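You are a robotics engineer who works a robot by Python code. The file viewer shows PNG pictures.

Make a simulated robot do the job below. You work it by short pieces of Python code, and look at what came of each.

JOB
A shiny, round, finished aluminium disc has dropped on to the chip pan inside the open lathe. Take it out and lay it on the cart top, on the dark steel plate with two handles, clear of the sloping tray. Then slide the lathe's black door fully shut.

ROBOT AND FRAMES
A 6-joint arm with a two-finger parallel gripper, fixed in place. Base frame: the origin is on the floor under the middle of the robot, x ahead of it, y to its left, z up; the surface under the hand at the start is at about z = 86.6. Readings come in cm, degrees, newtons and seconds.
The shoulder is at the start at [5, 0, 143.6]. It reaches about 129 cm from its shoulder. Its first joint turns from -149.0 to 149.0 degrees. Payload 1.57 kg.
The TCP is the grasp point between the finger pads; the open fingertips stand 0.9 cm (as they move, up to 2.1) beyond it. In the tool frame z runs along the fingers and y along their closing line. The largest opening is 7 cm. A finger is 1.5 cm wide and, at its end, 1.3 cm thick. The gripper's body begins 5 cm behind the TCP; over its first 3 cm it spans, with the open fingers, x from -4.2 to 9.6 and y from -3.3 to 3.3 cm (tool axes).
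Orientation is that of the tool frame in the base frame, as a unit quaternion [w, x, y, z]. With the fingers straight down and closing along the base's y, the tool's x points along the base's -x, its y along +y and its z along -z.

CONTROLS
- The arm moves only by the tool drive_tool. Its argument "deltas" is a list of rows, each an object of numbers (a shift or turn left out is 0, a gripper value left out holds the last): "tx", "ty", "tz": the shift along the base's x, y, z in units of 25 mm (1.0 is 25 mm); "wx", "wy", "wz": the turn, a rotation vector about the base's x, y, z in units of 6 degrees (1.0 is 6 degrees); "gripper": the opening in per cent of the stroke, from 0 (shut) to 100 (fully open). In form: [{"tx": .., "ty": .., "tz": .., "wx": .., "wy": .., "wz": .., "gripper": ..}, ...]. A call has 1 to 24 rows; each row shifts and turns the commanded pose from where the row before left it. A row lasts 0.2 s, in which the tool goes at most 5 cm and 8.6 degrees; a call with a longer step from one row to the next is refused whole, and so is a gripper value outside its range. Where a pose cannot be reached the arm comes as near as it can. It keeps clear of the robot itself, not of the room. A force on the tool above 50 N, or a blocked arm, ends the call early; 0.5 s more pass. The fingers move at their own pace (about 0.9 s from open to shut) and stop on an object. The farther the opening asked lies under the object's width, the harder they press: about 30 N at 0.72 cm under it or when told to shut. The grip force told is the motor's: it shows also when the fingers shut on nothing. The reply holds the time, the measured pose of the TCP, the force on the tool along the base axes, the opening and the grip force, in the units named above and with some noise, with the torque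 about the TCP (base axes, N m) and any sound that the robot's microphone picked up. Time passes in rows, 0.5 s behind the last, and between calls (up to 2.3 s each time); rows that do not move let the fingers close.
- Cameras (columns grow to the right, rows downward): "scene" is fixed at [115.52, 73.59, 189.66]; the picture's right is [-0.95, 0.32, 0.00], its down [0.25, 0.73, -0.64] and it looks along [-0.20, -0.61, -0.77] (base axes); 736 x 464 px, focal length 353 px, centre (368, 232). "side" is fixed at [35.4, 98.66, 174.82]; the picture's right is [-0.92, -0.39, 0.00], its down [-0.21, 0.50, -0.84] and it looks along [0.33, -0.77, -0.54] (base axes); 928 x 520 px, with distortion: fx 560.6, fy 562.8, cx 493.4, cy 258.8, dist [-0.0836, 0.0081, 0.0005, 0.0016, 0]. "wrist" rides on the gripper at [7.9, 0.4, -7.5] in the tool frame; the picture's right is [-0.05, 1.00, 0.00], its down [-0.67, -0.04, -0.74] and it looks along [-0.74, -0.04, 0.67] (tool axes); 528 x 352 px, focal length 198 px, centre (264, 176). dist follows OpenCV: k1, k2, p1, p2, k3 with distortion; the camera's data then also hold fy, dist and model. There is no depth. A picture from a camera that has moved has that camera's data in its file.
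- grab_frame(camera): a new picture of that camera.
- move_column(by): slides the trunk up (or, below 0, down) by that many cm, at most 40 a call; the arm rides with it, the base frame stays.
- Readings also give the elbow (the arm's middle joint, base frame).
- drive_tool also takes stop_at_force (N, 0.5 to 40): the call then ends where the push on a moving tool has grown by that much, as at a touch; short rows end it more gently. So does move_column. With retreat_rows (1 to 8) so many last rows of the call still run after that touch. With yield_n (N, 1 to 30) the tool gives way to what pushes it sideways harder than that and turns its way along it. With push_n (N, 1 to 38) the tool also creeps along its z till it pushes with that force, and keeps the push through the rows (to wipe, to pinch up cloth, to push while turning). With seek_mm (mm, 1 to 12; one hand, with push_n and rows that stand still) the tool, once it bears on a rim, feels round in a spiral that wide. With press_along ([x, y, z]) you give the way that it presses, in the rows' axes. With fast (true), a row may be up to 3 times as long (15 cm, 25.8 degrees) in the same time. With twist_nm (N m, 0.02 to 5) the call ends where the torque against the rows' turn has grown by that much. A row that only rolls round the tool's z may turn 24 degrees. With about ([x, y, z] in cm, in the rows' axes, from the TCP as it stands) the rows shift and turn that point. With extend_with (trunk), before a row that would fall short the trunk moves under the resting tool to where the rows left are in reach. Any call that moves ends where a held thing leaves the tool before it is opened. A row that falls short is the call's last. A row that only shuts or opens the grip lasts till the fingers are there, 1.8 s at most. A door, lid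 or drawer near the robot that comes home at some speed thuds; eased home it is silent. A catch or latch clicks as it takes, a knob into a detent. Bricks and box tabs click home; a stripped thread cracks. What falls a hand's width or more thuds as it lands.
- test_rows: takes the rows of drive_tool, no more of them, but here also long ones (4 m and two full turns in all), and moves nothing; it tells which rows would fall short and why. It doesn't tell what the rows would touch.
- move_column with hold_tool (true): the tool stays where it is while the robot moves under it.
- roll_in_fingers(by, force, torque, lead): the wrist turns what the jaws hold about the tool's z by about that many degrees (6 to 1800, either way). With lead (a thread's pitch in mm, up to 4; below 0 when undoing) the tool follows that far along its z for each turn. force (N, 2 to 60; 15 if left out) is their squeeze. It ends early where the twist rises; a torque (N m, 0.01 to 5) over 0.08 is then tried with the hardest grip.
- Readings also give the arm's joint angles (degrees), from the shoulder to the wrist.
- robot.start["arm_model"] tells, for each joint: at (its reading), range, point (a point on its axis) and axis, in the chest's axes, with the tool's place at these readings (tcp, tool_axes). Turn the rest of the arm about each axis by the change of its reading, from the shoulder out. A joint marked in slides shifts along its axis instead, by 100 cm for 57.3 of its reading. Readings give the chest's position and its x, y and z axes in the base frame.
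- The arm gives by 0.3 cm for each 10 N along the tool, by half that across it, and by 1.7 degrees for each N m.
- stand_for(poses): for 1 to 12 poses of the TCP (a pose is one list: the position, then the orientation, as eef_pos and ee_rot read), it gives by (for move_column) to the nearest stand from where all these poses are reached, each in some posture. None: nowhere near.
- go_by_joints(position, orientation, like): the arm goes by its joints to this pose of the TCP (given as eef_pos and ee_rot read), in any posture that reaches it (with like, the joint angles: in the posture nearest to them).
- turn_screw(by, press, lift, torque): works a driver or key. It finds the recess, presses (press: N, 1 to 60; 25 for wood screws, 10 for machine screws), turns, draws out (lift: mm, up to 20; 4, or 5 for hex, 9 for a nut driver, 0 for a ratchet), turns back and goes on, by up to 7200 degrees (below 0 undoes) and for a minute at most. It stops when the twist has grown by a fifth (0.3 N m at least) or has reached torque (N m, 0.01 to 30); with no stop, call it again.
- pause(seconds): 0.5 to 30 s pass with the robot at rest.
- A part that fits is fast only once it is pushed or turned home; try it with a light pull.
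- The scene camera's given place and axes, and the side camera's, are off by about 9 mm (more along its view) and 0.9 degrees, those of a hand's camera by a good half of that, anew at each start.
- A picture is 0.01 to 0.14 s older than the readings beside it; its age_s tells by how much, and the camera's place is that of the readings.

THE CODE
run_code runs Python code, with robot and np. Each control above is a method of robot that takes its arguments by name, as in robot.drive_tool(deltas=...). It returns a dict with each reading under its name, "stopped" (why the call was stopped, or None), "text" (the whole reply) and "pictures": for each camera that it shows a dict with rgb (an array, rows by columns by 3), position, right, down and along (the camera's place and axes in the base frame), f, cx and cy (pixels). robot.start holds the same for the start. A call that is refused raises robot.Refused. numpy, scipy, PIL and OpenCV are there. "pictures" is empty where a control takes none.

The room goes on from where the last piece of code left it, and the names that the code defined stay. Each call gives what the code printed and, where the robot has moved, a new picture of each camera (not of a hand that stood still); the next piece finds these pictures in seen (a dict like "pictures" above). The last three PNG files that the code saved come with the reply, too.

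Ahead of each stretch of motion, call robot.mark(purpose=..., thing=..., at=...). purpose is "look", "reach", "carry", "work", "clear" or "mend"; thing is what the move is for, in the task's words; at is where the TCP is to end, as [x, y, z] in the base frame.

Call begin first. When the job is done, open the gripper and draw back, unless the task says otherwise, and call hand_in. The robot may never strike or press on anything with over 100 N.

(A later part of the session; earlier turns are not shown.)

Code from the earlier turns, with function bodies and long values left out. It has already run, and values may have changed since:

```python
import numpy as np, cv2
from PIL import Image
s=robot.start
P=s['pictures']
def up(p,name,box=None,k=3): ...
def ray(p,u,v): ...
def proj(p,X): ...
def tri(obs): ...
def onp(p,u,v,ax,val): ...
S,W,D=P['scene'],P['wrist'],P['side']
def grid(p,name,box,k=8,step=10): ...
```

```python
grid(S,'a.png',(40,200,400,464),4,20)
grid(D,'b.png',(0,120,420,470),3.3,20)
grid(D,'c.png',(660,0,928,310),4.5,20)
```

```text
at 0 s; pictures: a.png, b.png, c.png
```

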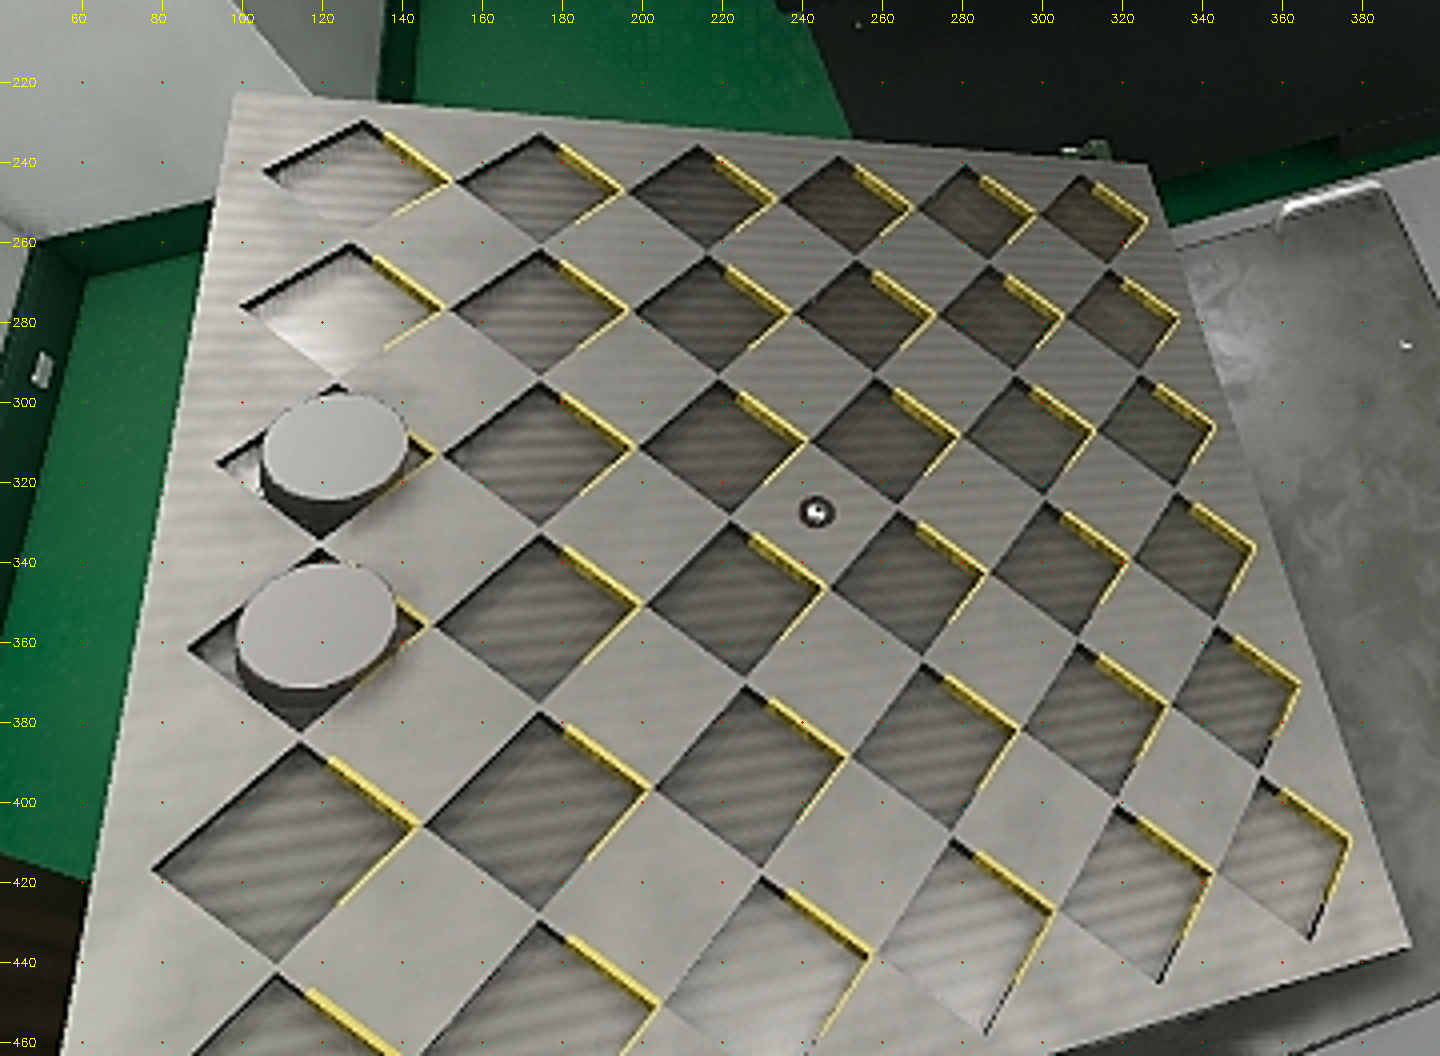

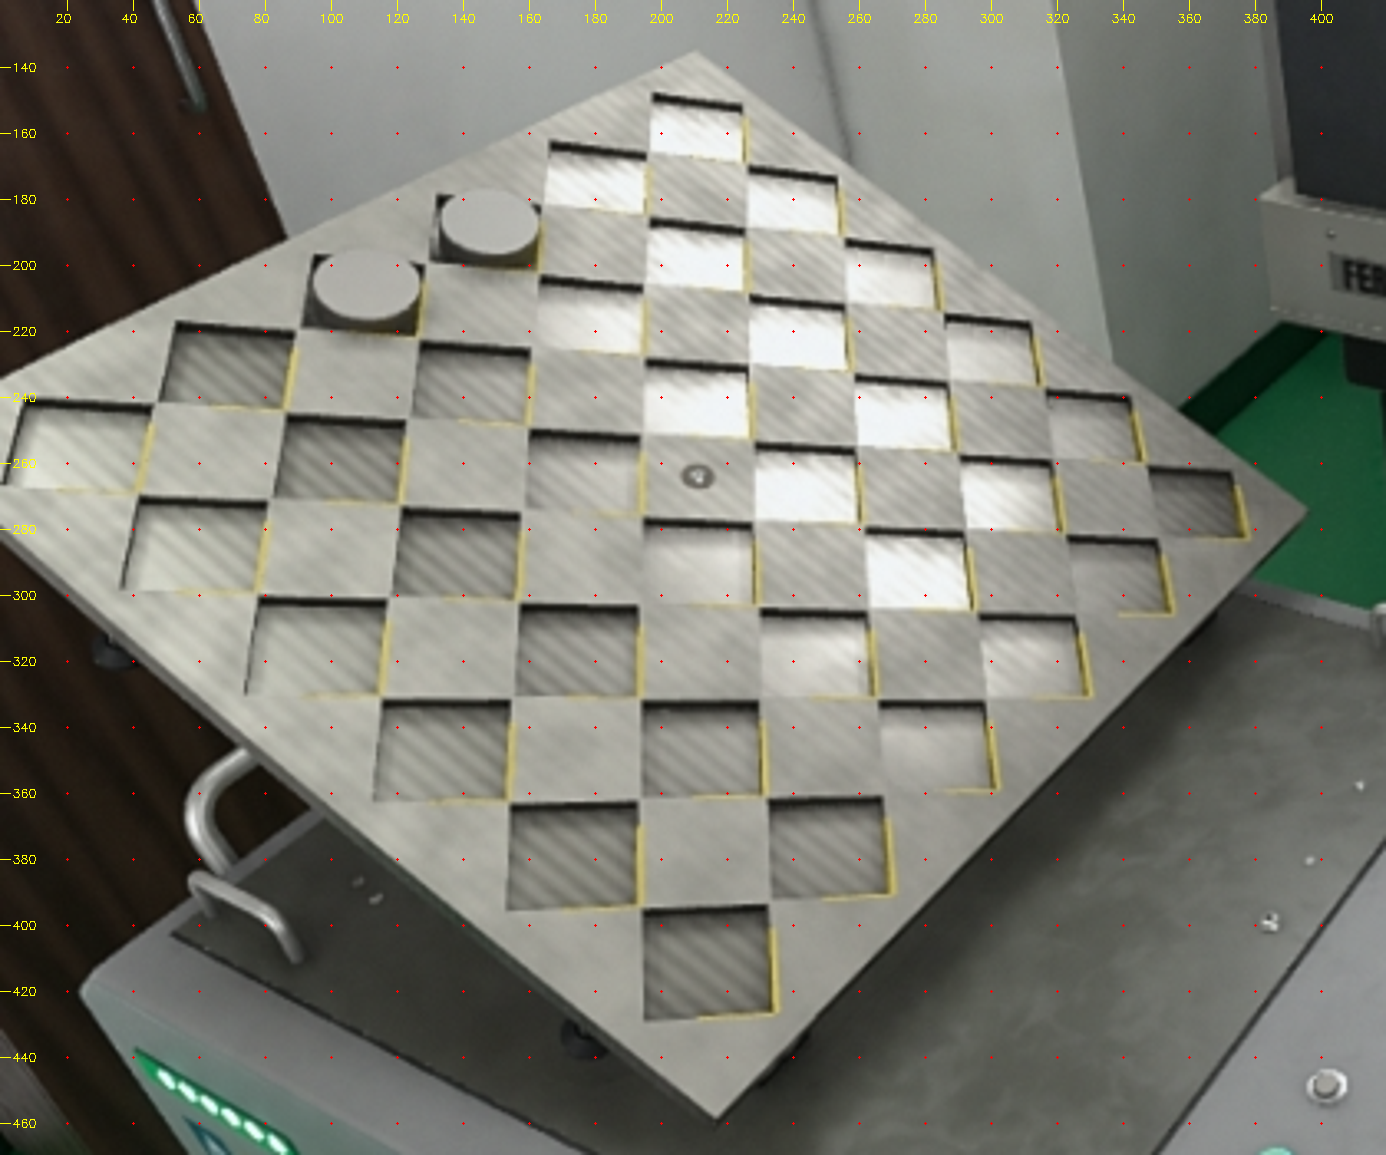

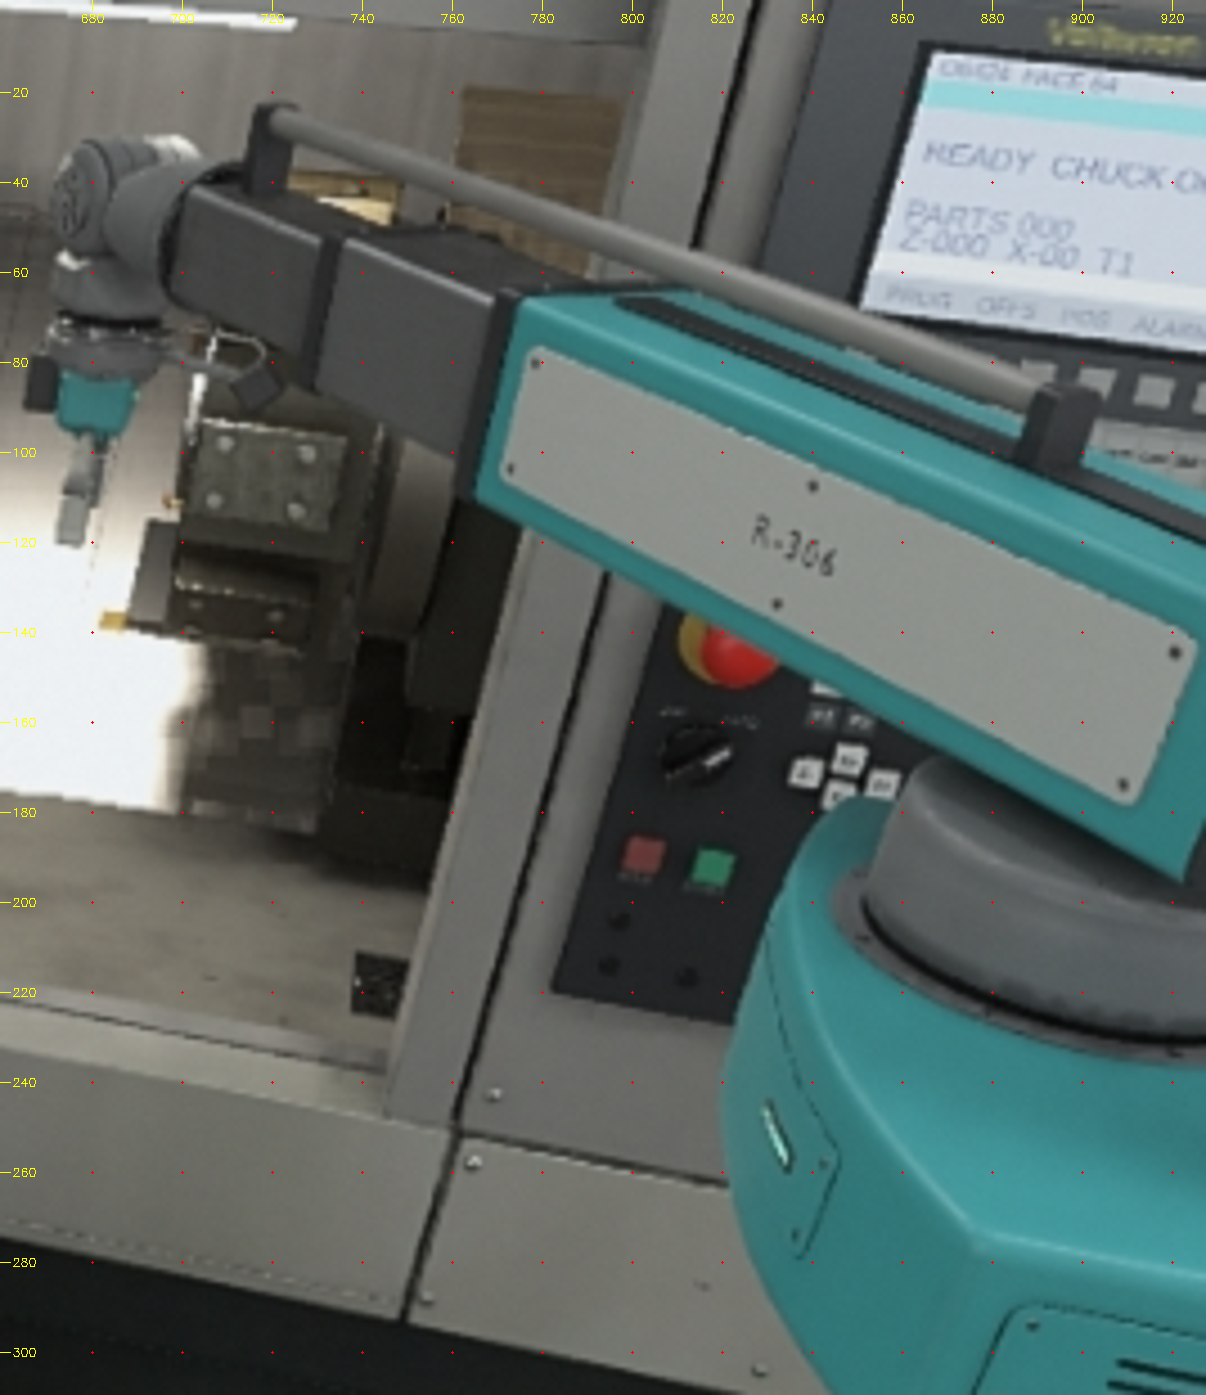

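```python
from scipy.optimize import least_squares
from scipy.spatial.transform import Rotation as Ro
obs={
'disc':dict(S=(368.1,111.6),D=(619.6,193.2),W=(191.2,108.3)),
'insert':dict(S=(396.4,59.5),D=(684.5,137.5),W=(21.5,61)),
'screw':dict(S=(243.6,327.4),D=(211.2,264),W=(492.8,277.4)),
'trayA':dict(S=(326,240.6),D=(395.8,274.2),W=(432,211)),
'trayB':dict(S=(98,222.8),D=(210.5,135),W=(400.5,329.3)),
'trayC':dict(S=(392.2,436),D=(216.5,458.5)),
'plateA':dict(S=(385.5,246),D=(457.5,323),W=(479,161)),
'chip1':dict(S=(391,285.7),D=(411.5,357.5),W=(520.8,169.2)),
'chip2':dict(S=(401,305),D=(396.3,380.2)),
'chip3':dict(S=(409.7,320.2),D=(384.3,399)),
'btn1':dict(S=(451.4,338.6),D=(401.5,448.2)),
'btn2':dict(S=(460.8,356.6),D=(385.7,472)),
'hole':dict(S=(466,251),D=(547,382.5)),
'doorBR':dict(S=(360,140),D=(562,209),W=(300.5,158)),
'jambF':dict(S=(469.5,119.2),D=(745,247)),
'scr1':dict(S=(481,112),D=(769,243)),
'scr2':dict(S=(478,121),D=(764.7,258)),
'scr3':dict(S=(472,139.3),D=(754.3,288)),
'scr4':dict(S=(411.2,137.3),D=(638.7,236.5)),
'red':dict(S=(501,76),D=(802.4,189.5)),
'green':dict(S=(508.3,75),D=(818,192.4)),
'estop':dict(S=(516,46),D=(823.5,143.5)),
'drainA':dict(S=(432,95),D=(738.7,211.5)),
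'drainB':dict(S=(440,104.5),D=(737.8,224.3)),
'hTop':dict(S=(340,59.5),D=(544.5,88.5)),
'hBot':dict(S=(345,133.5),D=(540.5,190.5)),
'b1':dict(S=(123,311),D=(148,187),W=(466,322.7)),
'b2':dict(S=(118.7,356),D=(110.5,206),W=(490,323)),
}
known={'ftip':((47.18,-59.34+4.15,124.1),dict(S=(424.8,55.7),D=(675,120.7)))}
cams={'S':S,'D':D,'W':W}
def adj(p,x):
    q=dict(p);R=Ro.from_rotvec(np.radians(x[3:6])).as_matrix()
    q['position']=p['position']+x[:3]
    for k in('right','down','along'): q[k]=R@p[k]
    return q
names=list(obs)
X0=np.array([tri([(cams[c],*uv) for c,uv in obs[n].items()])[0] for n in names])
def res(x):
    C={c:adj(cams[c],x[6*i:6*i+6]) for i,c in enumerate('SDW')}
    r=[]
    for i,c in enumerate('SDW'):
        k=1 if c!='W' else .55
        r+=list(x[6*i:6*i+3]/(.6*k))+list(x[6*i+3:6*i+6]/(.55*k))
    X=x[18:].reshape(-1,3)
    for n,Xi in zip(names,X):
        for c,uv in obs[n].items(): r+=list((proj(C[c],Xi)-uv)/.7)
    for n,(Xi,o) in known.items():
        for c,uv in o.items(): r+=list((proj(C[c],Xi)-uv)/1.0)
    return np.array(r)
sol=least_squares(res,np.r_[np.zeros(18),X0.ravel()],loss='soft_l1')
print(sol.x[:18].reshape(3,6).round(2),sol.cost)
C={c:adj(cams[c],sol.x[6*i:6*i+6]) for i,c in enumerate('SDW')}
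for n,Xi in zip(names,sol.x[18:].reshape(-1,3)):
    print(n,Xi.round(1),[ (c,(proj(C[c],Xi)-uv).round(1).tolist()) for c,uv in obs[n].items()])
```

```text
[[ 0.06  0.09 -0.08  0.8  -0.15 -0.26]
 [-0.04 -0.11  0.16  0.19 -0.33 -0.17]
 [ 0.14 -0.03  0.02 -0.46  0.07  0.09]] 6.764035204099217
disc [ 63.1 -78.3  88.4] [('S', [0.1, 0.0]), ('D', [0.4, 0.4]), ('W', [-0.0, 0.4])]
insert [ 45.7 -86.5 108.5] [('S', [0.1, 0.0]), ('D', [-0.2, 0.0]), ('W', [-0.0, -0.0])]
screw [132.4  30.1 108.5] [('S', [-0.1, 0.1]), ('D', [0.1, -0.0]), ('W', [0.1, -0.0])]
trayA [105.1  -0.9  93.2] [('S', [-0.2, 0.5]), ('D', [0.4, -0.0]), ('W', [0.0, 0.3])]
trayB [159.9  -1.  123.6] [('S', [-0.1, -0.2]), ('D', [0.0, 0.3]), ('W', [0.1, 0.1])]
trayC [105.   61.3  93.3] [('S', [0.0, 0.0]), ('D', [0.0, -0.0])]
plateA [85.   4.7 87.8] [('S', [0.1, 1.6]), ('D', [0.2, -0.5]), ('W', [-0.1, -0.0])]
chip1 [89.  20.1 88.2] [('S', [-0.1, 0.1]), ('D', [0.1, 0.0]), ('W', [0.0, 0.1])]
chip2 [88.5 27.7 88.2] [('S', [0.0, -0.1]), ('D', [-0.1, 0.1])]
chip3 [88.  33.4 88.3] [('S', [0.0, -0.1]), ('D', [-0.0, 0.0])]
btn1 [78.5 42.6 88.1] [('S', [0.0, -0.3]), ('D', [-0.1, 0.1])]
btn2 [78.4 48.4 88.1] [('S', [0.0, -0.2]), ('D', [-0.1, 0.1])]
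hole [58.6 15.5 87.9] [('S', [-0.0, 0.2]), ('D', [0.1, -0.1])]
doorBR [ 76.2 -51.3  93.1] [('S', [0.1, -0.2]), ('D', [-0.4, -0.1]), ('W', [0.0, -0.3])]
jambF [ 22.  -49.7  93. ] [('S', [-0.0, 0.2]), ('D', [0.1, -0.1])]
scr1 [ 16.2 -50.2  95.4] [('S', [-0.0, 0.1]), ('D', [0.0, -0.1])]
scr2 [ 16.1 -50.7  90.2] [('S', [-0.0, 0.1]), ('D', [0.0, -0.0])]
scr3 [ 16.4 -51.   79.5] [('S', [0.0, -0.1]), ('D', [-0.0, 0.1])]
scr4 [ 51.6 -50.1  89.4] [('S', [-0.0, 0.1]), ('D', [0.0, -0.1])]
red [ 12.3 -48.6 113.1] [('S', [0.0, -0.0]), ('D', [-0.0, 0.0])]
green [  8.5 -48.7 113. ] [('S', [0.0, -0.2]), ('D', [-0.1, 0.1])]
estop [ 11.  -46.7 126.4] [('S', [0.1, -0.4]), ('D', [-0.1, 0.2])]
drainA [ 23.7 -85.2  86.3] [('S', [-0.1, 0.4]), ('D', [0.1, -0.2])]
drainB [ 23.7 -75.4  86.4] [('S', [0.0, -0.0]), ('D', [-0.0, 0.0])]
hTop [ 83.3 -51.1 129.8] [('S', [0.0, -0.1]), ('D', [-0.0, 0.1])]
hBot [ 83.1 -50.8  98.3] [('S', [-0.0, 0.0]), ('D', [0.0, -0.0])]
b1 [153.2  25.2 121.5] [('S', [0.0, 0.0]), ('D', [-0.0, -0.2]), ('W', [0.0, -0.2])]
b2 [153.1  35.3 121.6] [('S', [0.1, -0.1]), ('D', [-0.3, -0.2]), ('W', [-0.1, -0.3])]
at 0 s; pictures: none, as the robot has not moved
```

```python
cS,cD,cW=C['S'],C['D'],C['W']
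# disc size
for uv in [(177.5,105),(204.5,110),(189,96.3),(194,120.3),(182,98.5),(201,117.5),(200,100.5),(181,114.5)]:
    X=onp(cW,*uv,2,88.4);print(uv,X,np.linalg.norm(X[:2]-[63.1,-78.3]).round(2))
print('D width',onp(cD,610,196,1,-78.3),onp(cD,629,196,1,-78.3))
print('D heights',onp(cD,619.5,196.8,1,-75.2),onp(cD,619,202.5,1,-75.2))
print('W bottom edge',onp(cW,192,92.3,2,86.5),onp(cW,206.5,106,2,86.5))
# sill
for uv in [(271.5,62),(273.3,153),(286.5,62),(283.5,153),(316.5,62),(304.5,155),(289.5,158),(300.5,158)]:
    print('sill',uv,onp(cW,*uv,2,93.0))
print('sill back S',onp(cS,361,129.5,2,93),onp(cS,461,109.5,2,93),onp(cS,461,113.3,2,93),onp(cS,361,134,2,93))
print('sill back D',onp(cD,572,200.5,2,93),onp(cD,746,233.5,2,93),onp(cD,570,205,2,93))
# chuck
for uv in [(603,124),(604,142),(598,152),(588,166),(592,118)]:
    print('chuck',uv,[onp(cD,*uv,1,y) for y in(-75,-82,-88)])
for uv in [(160,165.5),(168.5,173),(145,176),(208,182),(216.5,200),(228.5,203),(210,192),(215,164.5)]:
    print('chuckW',uv,[onp(cW,*uv,0,x) for x in(70,75,80,90)])
# handle
for uv in [(539,100),(538,140),(536.5,190)]:
    print('handle D',[onp(cD,*uv,0,83.2)])
for uv in [(344.5,70),(345.7,100),(347,135)]:
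    print('handle S',[onp(cS,*uv,0,83.2)])
for uv in [(307,189),(318.5,195),(321,210),(326,230)]:
    print('handle W',[onp(cW,*uv,0,83.2)])
```

```text
(177.5, 105) [ 62.04 -81.24  88.4 ] 3.13
(204.5, 110) [ 63.64 -75.12  88.4 ] 3.23
(189, 96.3) [ 60.05 -77.76  88.4 ] 3.1
(194, 120.3) [ 66.34 -78.6   88.4 ] 3.25
(182, 98.5) [ 60.5  -79.57  88.4 ] 2.89
(201, 117.5) [ 65.64 -76.58  88.4 ] 3.07
(200, 100.5) [ 61.18 -75.51  88.4 ] 3.39
(181, 114.5) [ 64.57 -81.32  88.4 ] 3.36
D width [ 66.49 -78.3   86.84] [ 59.99 -78.3   88.1 ]
D heights [ 62.7  -75.2   88.71] [ 62.62 -75.2   86.56]
W bottom edge [ 60.01 -77.52  86.5 ] [ 63.63 -75.02  86.5 ]
sill (271.5, 62) [ 52.27 -58.57  93.  ]
sill (273.3, 153) [ 74.26 -58.63  93.  ]
sill (286.5, 62) [ 52.41 -55.84  93.  ]
sill (283.5, 153) [ 74.38 -55.93  93.  ]
sill (316.5, 62) [ 52.68 -50.4   93.  ]
sill (304.5, 155) [ 75.35 -50.32  93.  ]
sill (289.5, 158) [ 76.26 -54.27  93.  ]
sill (300.5, 158) [ 76.39 -51.3   93.  ]
sill back S [ 73.38 -58.62  93.  ] [ 21.79 -58.5   93.  ] [ 23.38 -55.56  93.  ] [ 74.46 -55.35  93.  ]
sill back D [ 74.84 -58.15  93.  ] [ 22.02 -57.65  93.  ] [ 74.56 -54.93  93.  ]
chuck (603, 124) [array([ 70.76, -75.  , 113.33]), array([ 72.18, -82.  , 110.84]), array([ 73.41, -88.  , 108.71])]
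chuck (604, 142) [array([ 69.85, -75.  , 107.35]), array([ 71.24, -82.  , 104.62]), array([ 72.44, -88.  , 102.28])]
chuck (598, 152) [array([ 71.51, -75.  , 103.6 ]), array([ 72.97, -82.  , 100.72]), array([ 74.22, -88.  ,  98.26])]
chuck (588, 166) [array([ 74.45, -75.  ,  98.1 ]), array([ 76.03, -82.  ,  95.  ]), array([ 77.38, -88.  ,  92.34])]
chuck (592, 118) [array([ 74.51, -75.  , 114.82]), array([ 76.09, -82.  , 112.39]), array([ 77.44, -88.  , 110.31])]
chuckW (160, 165.5) [array([ 70.  , -84.6 , 100.76]), array([ 75.  , -88.78,  95.59]), array([ 80.  , -92.97,  90.41]), array([  90.  , -101.33,   80.06])]
chuckW (168.5, 173) [array([ 70.  , -81.78, 103.21]), array([ 75.  , -85.51,  98.43]), array([ 80.  , -89.23,  93.66]), array([ 90.  , -96.68,  84.1 ])]
chuckW (145, 176) [array([ 70. , -86.8, 103.9]), array([ 75.  , -91.34,  99.23]), array([ 80.  , -95.88,  94.57]), array([  90.  , -104.97,   85.24])]
chuckW (208, 182) [array([ 70.  , -72.4 , 106.14]), array([ 75.  , -74.6 , 101.84]), array([ 80.  , -76.79,  97.54]), array([ 90.  , -81.18,  88.94])]
chuckW (216.5, 200) [array([ 70.  , -69.83, 110.74]), array([ 75.  , -71.61, 107.19]), array([ 80.  , -73.38, 103.64]), array([ 90.  , -76.94,  96.54])]
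chuckW (228.5, 203) [array([ 70.  , -67.42, 111.49]), array([ 75.  , -68.8 , 108.07]), array([ 80.  , -70.18, 104.64]), array([ 90.  , -72.94,  97.79])]
chuckW (210, 192) [array([ 70.  , -71.47, 108.77]), array([ 75.  , -73.52, 104.9 ]), array([ 80.  , -75.56, 101.03]), array([ 90.  , -79.65,  93.29])]
chuckW (215, 164.5) [array([ 70.  , -71.83, 101.01]), array([ 75.  , -73.94,  95.88]), array([ 80.  , -76.04,  90.75]), array([ 90.  , -80.24,  80.48])]
handle D [array([ 83.2 , -46.27, 127.89])]
handle D [array([ 83.2 , -46.67, 116.15])]
handle D [array([ 83.2 , -47.  , 100.19])]
handle S [array([ 83.2 , -46.07, 128.24])]
handle S [array([ 83.2 , -46.53, 116.37])]
handle S [array([ 83.2 , -47.33,  99.93])]
handle W [array([ 83.2 , -49.55,  98.38])]
handle W [array([ 83.2 , -46.76, 100.53])]
handle W [array([ 83.2 , -46.95, 105.25])]
handle W [array([ 83.2 , -46.79, 110.74])]
at 0 s; pictures: none, as the robot has not moved
```

```python
def row(d=(0,0,0),w=(0,0,0),g=None):
    r=dict(tx=float(d[0])/2.5,ty=float(d[1])/2.5,tz=float(d[2])/2.5,wx=float(w[0])/6,wy=float(w[1])/6,wz=float(w[2])/6)
    if g is not None: r['gripper']=float(g)
    return r
p0=np.array(s['eef_pos'])
for tgt in [(63.1,-78.3,125.02),(63.1,-78.3,120),(63.1,-78.3,100),(63.1,-78.3,88.2)]:
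    d=np.array(tgt)-p0
    print(tgt,robot.test_rows(deltas=[row(d/12)]*12)['text'],'\n')
print(robot.stand_for(poses=[[63.1,-78.3,88.2,0,0,1,0]]))
print(robot.stand_for(poses=[[63.1,-78.3,88.2,0,0,1,0],[63.1,-78.3,100,0,0,1,0]]))
print(robot.stand_for(poses=[[63.1,-78.3,88.2,0,0,1,0],[63.1,-78.3,92,0,0,1,0]]))
```

```text
(63.1, -78.3, 125.02) every row is in reach 

(63.1, -78.3, 120) would fall short: row 1, 2, 3, 4, 5, 6, 7, 8, 9, 10, 11, 12 (row 1: the arm can't take that pose from this posture; short by 1.1 cm and 0.0 degrees; the last pose is in reach with the trunk moved by -5.0 cm; with extend_with the robot looks for a place from which the rows are in reach) 

(63.1, -78.3, 100) would fall short: row 1, 2, 3, 4, 5, 6, 7, 8, 9, 10, 11, 12 (row 1: the arm can't take that pose from this posture; short by 2.8 cm and 0.0 degrees; the last pose is in reach with the trunk moved by -25.0 cm; with extend_with the robot looks for a place from which the rows are in reach) 

(63.1, -78.3, 88.2) would fall short: row 1, 2, 3, 4, 5, 6, 7, 8, 9, 10, 11, 12 (row 1: the arm can't take that pose from this posture; short by 3.6 cm and 0.0 degrees; no clear posture reaches the last pose from here; with extend_with the robot looks for a place from which the rows are in reach) 

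{'stopped': None, 'text': 'by: None', 'by': None, 'pictures': {}}
{'stopped': None, 'text': 'by: None', 'by': None, 'pictures': {}}
{'stopped': None, 'text': 'by: None', 'by': None, 'pictures': {}}
at 0 s; pictures: scene, wrist, side
```

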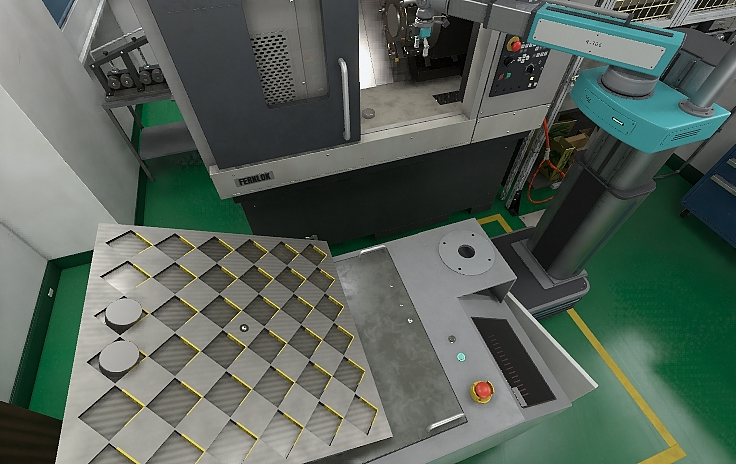

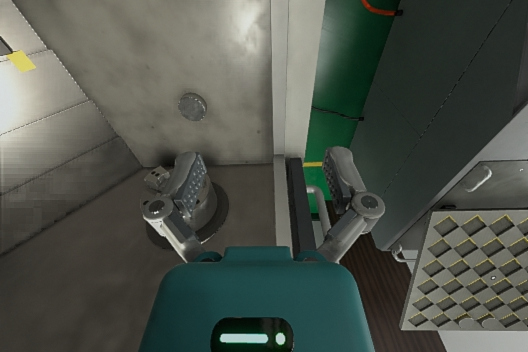

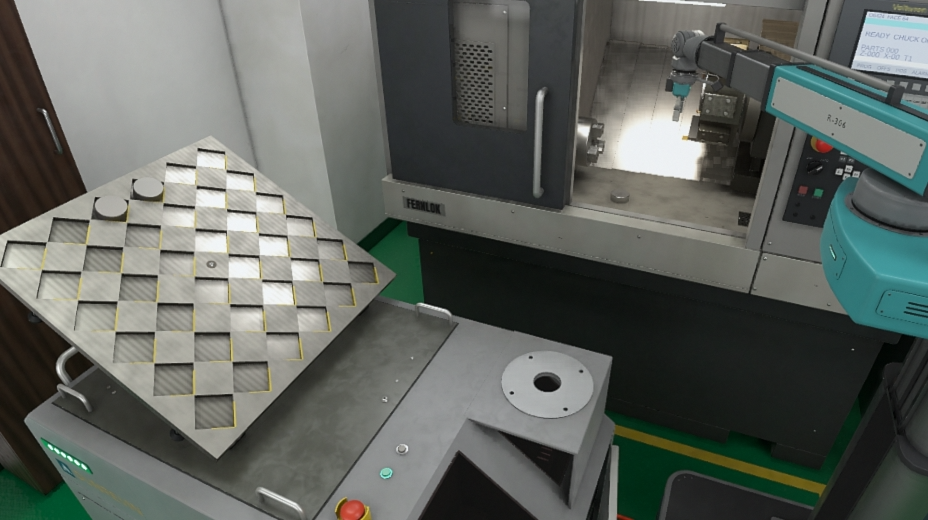

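```python
for z in [124.5,124,123,122.5,122,95,92.5,91,90,89,88,87.5,87,85]:
    d=np.array((63.1,-78.3,z+.02))-p0
    print(z,robot.stand_for(poses=[[63.1,-78.3,z+.02,0,0,1,0]])['by'],robot.test_rows(deltas=[row(d)])['text'])
```

```text
124.5 None would fall short: row 1 (row 1: the arm can't take that pose from this posture; short by 12.4 cm and 0.0 degrees; no clear posture reaches the last pose from here; with extend_with the robot looks for a place from which the rows are in reach)
124 None would fall short: row 1 (row 1: the arm can't take that pose from this posture; short by 16.1 cm and 0.0 degrees; no clear posture reaches the last pose from here; with extend_with the robot looks for a place from which the rows are in reach)
123 None would fall short: row 1 (row 1: the arm can't take that pose from this posture; short by 21.1 cm and 0.0 degrees; no clear posture reaches the last pose from here; with extend_with the robot looks for a place from which the rows are in reach)
122.5 None would fall short: row 1 (row 1: the arm can't take that pose from this posture; short by 22.4 cm and 0.0 degrees; no clear posture reaches the last pose from here; with extend_with the robot looks for a place from which the rows are in reach)
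122 None would fall short: row 1 (row 1: the arm can't take that pose from this posture; short by 23.5 cm and 0.0 degrees; no clear posture reaches the last pose from here; with extend_with the robot looks for a place from which the rows are in reach)
95 -30.0 would fall short: row 1 (row 1: the arm can't take that pose from this posture; short by 38.8 cm and 0.0 degrees; the last pose is in reach with the trunk moved by -30.0 cm; with extend_with the robot looks for a place from which the rows are in reach)
92.5 None would fall short: row 1 (row 1: the arm can't take that pose from this posture; short by 40.7 cm and 0.0 degrees; no clear posture reaches the last pose from here; with extend_with the robot looks for a place from which the rows are in reach)
91 None would fall short: row 1 (row 1: the arm can't take that pose from this posture; short by 41.9 cm and 0.0 degrees; no clear posture reaches the last pose from here; with extend_with the robot looks for a place from which the rows are in reach)
90 None would fall short: row 1 (row 1: the arm can't take that pose from this posture; short by 42.7 cm and 0.0 degrees; the last pose is in reach with the trunk moved by -35.0 cm; with extend_with the robot looks for a place from which the rows are in reach)
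89 None would fall short: row 1 (row 1: the arm can't take that pose from this posture; short by 43.6 cm and 0.0 degrees; no clear posture reaches the last pose from here; with extend_with the robot looks for a place from which the rows are in reach)
88 None would fall short: row 1 (row 1: the arm can't take that pose from this posture; short by 44.4 cm and 0.0 degrees; no clear posture reaches the last pose from here; with extend_with the robot looks for a place from which the rows are in reach)
87.5 None would fall short: row 1 (row 1: the arm can't take that pose from this posture; short by 44.8 cm and 0.0 degrees; no clear posture reaches the last pose from here; with extend_with the robot looks for a place from which the rows are in reach)
87 None would fall short: row 1 (row 1: the arm can't take that pose from this posture; short by 45.2 cm and 0.0 degrees; no clear posture reaches the last pose from here; with extend_with the robot looks for a place from which the rows are in reach)
85 -40.0 would fall short: row 1 (row 1: the arm can't take that pose from this posture; short by 46.9 cm and 0.0 degrees; the last pose is in reach with the trunk moved by -40.0 cm; with extend_with the robot looks for a place from which the rows are in reach)
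at 0 s; pictures: scene, wrist, side
```

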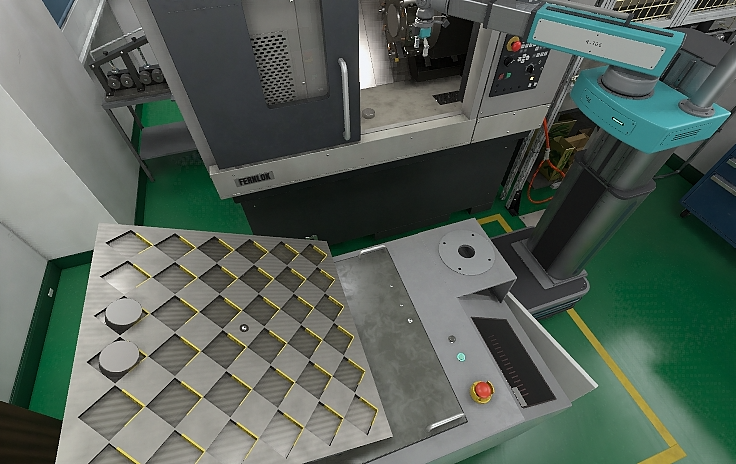

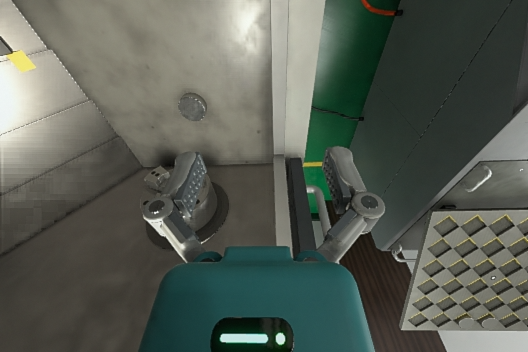

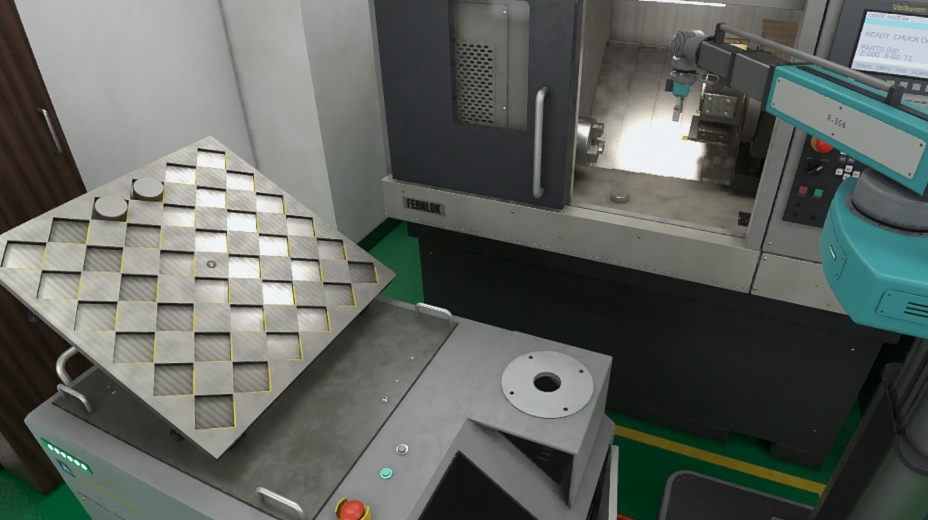

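```python
for uv in [(790,8),(700,0),(600,0),(720,23),(690,30),(896,85)]:
    print(uv,[onp(cD,*uv,1,y).tolist() for y in(-50,-58,-80,-120)])
grid(D,'a.png',(560,0,860,130),4.5,20)
for X in [(47.2,-59.3,143.6),(47.2,-59.3,149),(63.1,-78.3,143.6),(63.1,-78.3,149),(56,-69,154),(41.4,-51.2,154)]:
    print(X,proj(cD,X).round(1))
```

```text
(790, 8) [[25.4, -50.0, 155.52], [24.86, -58.0, 154.47], [23.39, -80.0, 151.58], [20.7, -120.0, 146.34]]
(700, 0) [[45.37, -50.0, 155.63], [45.91, -58.0, 154.58], [47.39, -80.0, 151.72], [50.09, -120.0, 146.5]]
(600, 0) [[69.33, -50.0, 154.02], [71.16, -58.0, 152.89], [76.19, -80.0, 149.79], [85.34, -120.0, 144.14]]
(720, 23) [[39.97, -50.0, 150.87], [40.22, -58.0, 149.57], [40.9, -80.0, 146.0], [42.14, -120.0, 139.51]]
(690, 30) [[46.59, -50.0, 148.66], [47.2, -58.0, 147.24], [48.86, -80.0, 143.35], [51.89, -120.0, 136.26]]
(896, 85) [[-0.85, -50.0, 141.45], [-2.8, -58.0, 139.64], [-8.17, -80.0, 134.68], [-17.92, -120.0, 125.65]]
(47.2, -59.3, 143.6) [688.2  43.6]
(47.2, -59.3, 149) [691.6  22. ]
(63.1, -78.3, 143.6) [640.2  25.9]
(63.1, -78.3, 149) [642.4   6.6]
(56, -69, 154) [664.9  -5.9]
(41.4, -51.2, 154) [716.5   7.9]
at 0 s; pictures: a.png
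```

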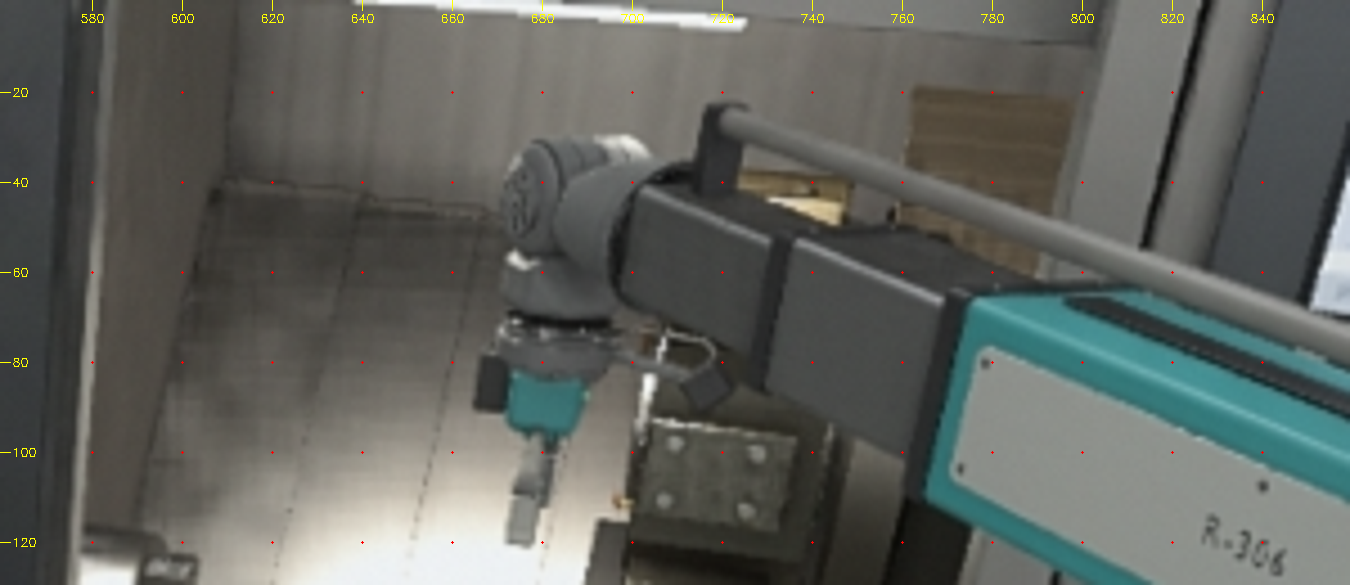

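```python
print('cart corner',tri([(cS,476,218),(cD,612,357)]),tri([(cS,516,278),(cD,582,455)]))
print('drawer',tri([(cS,508,293),(cD,617,447)]),[onp(cS,598,387,2,z) for z in(60,70,80)])
print('chest',tri([(cS,571,93),(cD,820,245)]),tri([(cS,617,123),(cD,832,252)]),tri([(cS,650,135),(cD,877,276)]))
print('cart handle',tri([(cS,361,251),(cD,418,304)]),tri([(cS,384,246),(cD,449,312)]),tri([(cS,431,426),(cD,258,489)]))
print('estop',tri([(cS,483,389),(cD,352,509)]))
```

```text
cart corner (array([47.48,  3.03, 88.3 ]), [0.04, 0.04]) (array([46.91, 29.91, 86.37]), [0.25, 0.25])
drawer (array([44.03, 26.3 , 79.43]), [5.86, 5.86]) [array([27.91, 66.4 , 60.  ]), array([34.68, 66.96, 70.  ]), array([41.44, 67.52, 80.  ])]
chest (array([ 11.61, -10.94, 121.62]), [3.21, 3.21]) (array([ 14.66,  10.75, 128.2 ]), [0.32, 0.32]) (array([  9.73,  18.29, 128.88]), [1.13, 1.13])
cart handle (array([94.75,  6.2 , 91.77]), [0.13, 0.13]) (array([86.41,  6.38, 91.7 ]), [0.14, 0.14]) (array([94.99, 62.27, 91.68]), [0.06, 0.06])
estop (array([78.17, 58.7 , 91.33]), [0.03, 0.03])
at 0 s; pictures: none, as the robot has not moved
```

```python
def smooth(n):
    t=np.linspace(0,1,n+1);return np.diff(t*t*(3-2*t))
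def line(d,n,g=None,w=(0,0,0)):
    return [row(np.array(d)*f,np.array(w)*f,g) for f in smooth(n)]
def brief(r):
    print({k:r.get(k) for k in('stopped','time_s','eef_pos','ee_rot','wrist_force','wrist_torque','finger_gap','gripper_force','joint angles')})
robot.mark(purpose='reach',thing='aluminium disc on the chip pan',at=[63.1,-78.3,88.1])
r=robot.move_column(by=-27);print(r['text'])
if r['stopped'] is None:
    p=np.array(r['eef_pos'])
    r=robot.drive_tool(deltas=line((63.1-p[0],-78.3-p[1],0),10,100));print(r['text'])
```

```text
time_s: 3.4
eef_pos: [47.3, -59.44, 97.94]
ee_rot: [0.0, 0.0, 1.0, 0.001]
wrist_force: [0.9, -0.4, -0.7]
wrist_torque: [-0.02, 0.0, 0.0]
finger_gap: 6.96
gripper_force: 0.2
joint angles: [54.6, 0.0, 7.1, 7.1, 0.0, -90.0, -54.6]
elbow: [41.32, -50.83, 116.64]
trunk travel left (down, up): [-66.1, 30.9]
chest position: [0.13, -0.07, 116.59]
chest axes: [[1.0, 0.0, 0.0], [0.0, 1.0, 0.0], [0.0, 0.0, 1.0]]
time_s: 5.8
eef_pos: [62.84, -78.15, 97.95]
ee_rot: [0.0, 0.0, 1.0, 0.001]
wrist_force: [0.5, 0.2, 1.1]
wrist_torque: [-0.02, 0.01, -0.01]
finger_gap: 6.96
gripper_force: 0.0
joint angles: [53.5, 0.0, 14.1, 14.1, 0.0, -90.0, -53.5]
elbow: [56.93, -70.16, 116.91]
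joints allow a turn about the tool's z of: [220.0, -110.0]
trunk travel left (down, up): [-66.1, 30.9]
chest position: [0.12, -0.07, 116.59]
chest axes: [[1.0, 0.0, 0.0], [0.0, 1.0, 0.0], [0.0, 0.0, 1.0]]
at 6 s; pictures: scene, wrist, side
```

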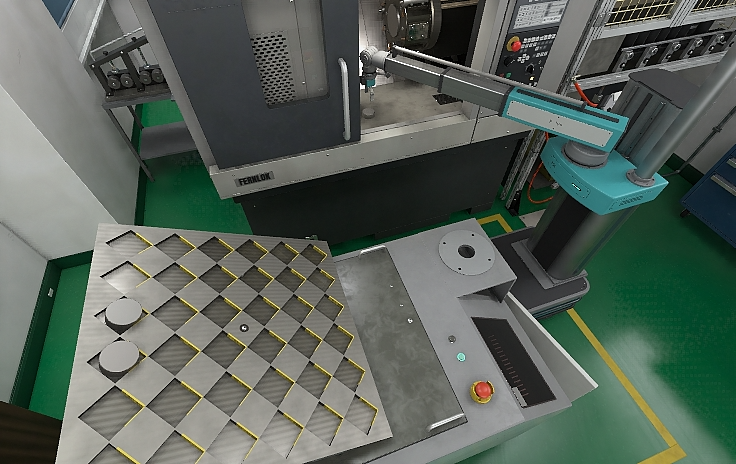

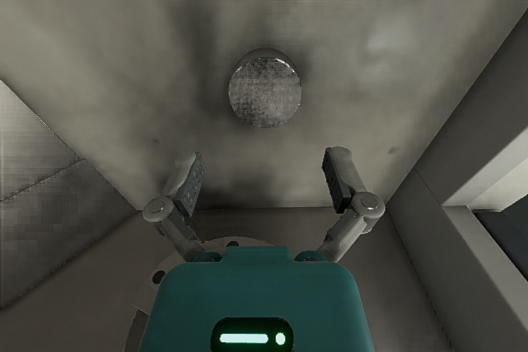

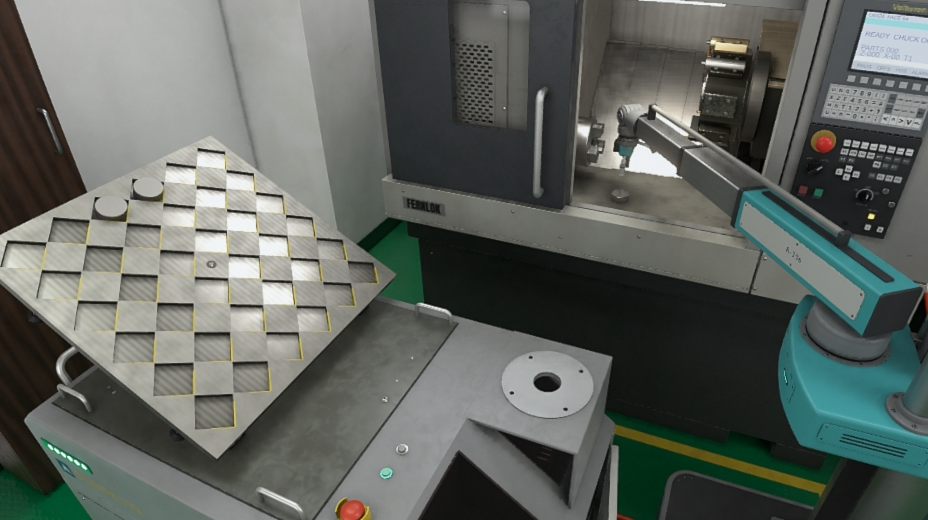

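```python
W2=robot.grab_frame(camera='wrist');print(W2['text']);W2=W2['pictures']['wrist']
print({k:v for k,v in W2.items() if k!='rgb'})
grid(W2,'a.png',(215,35,315,140),10,10)
grid(W2,'b.png',(130,130,400,270),5,10)
grid(seen['side'],'c.png',(570,90,680,215),9,10)
```

```text
taken
{'position': array([ 54.82, -77.74, 105.55]), 'right': array([5.250e-02, 9.986e-01, 3.000e-04]), 'down': array([ 0.6672, -0.0354,  0.7441]), 'along': array([ 0.743 , -0.0389, -0.6681]), 'f': 197.6, 'cx': 264.0, 'cy': 176.0, 'age_s': 0.127}
at 6 s; pictures: a.png, b.png, c.png
```

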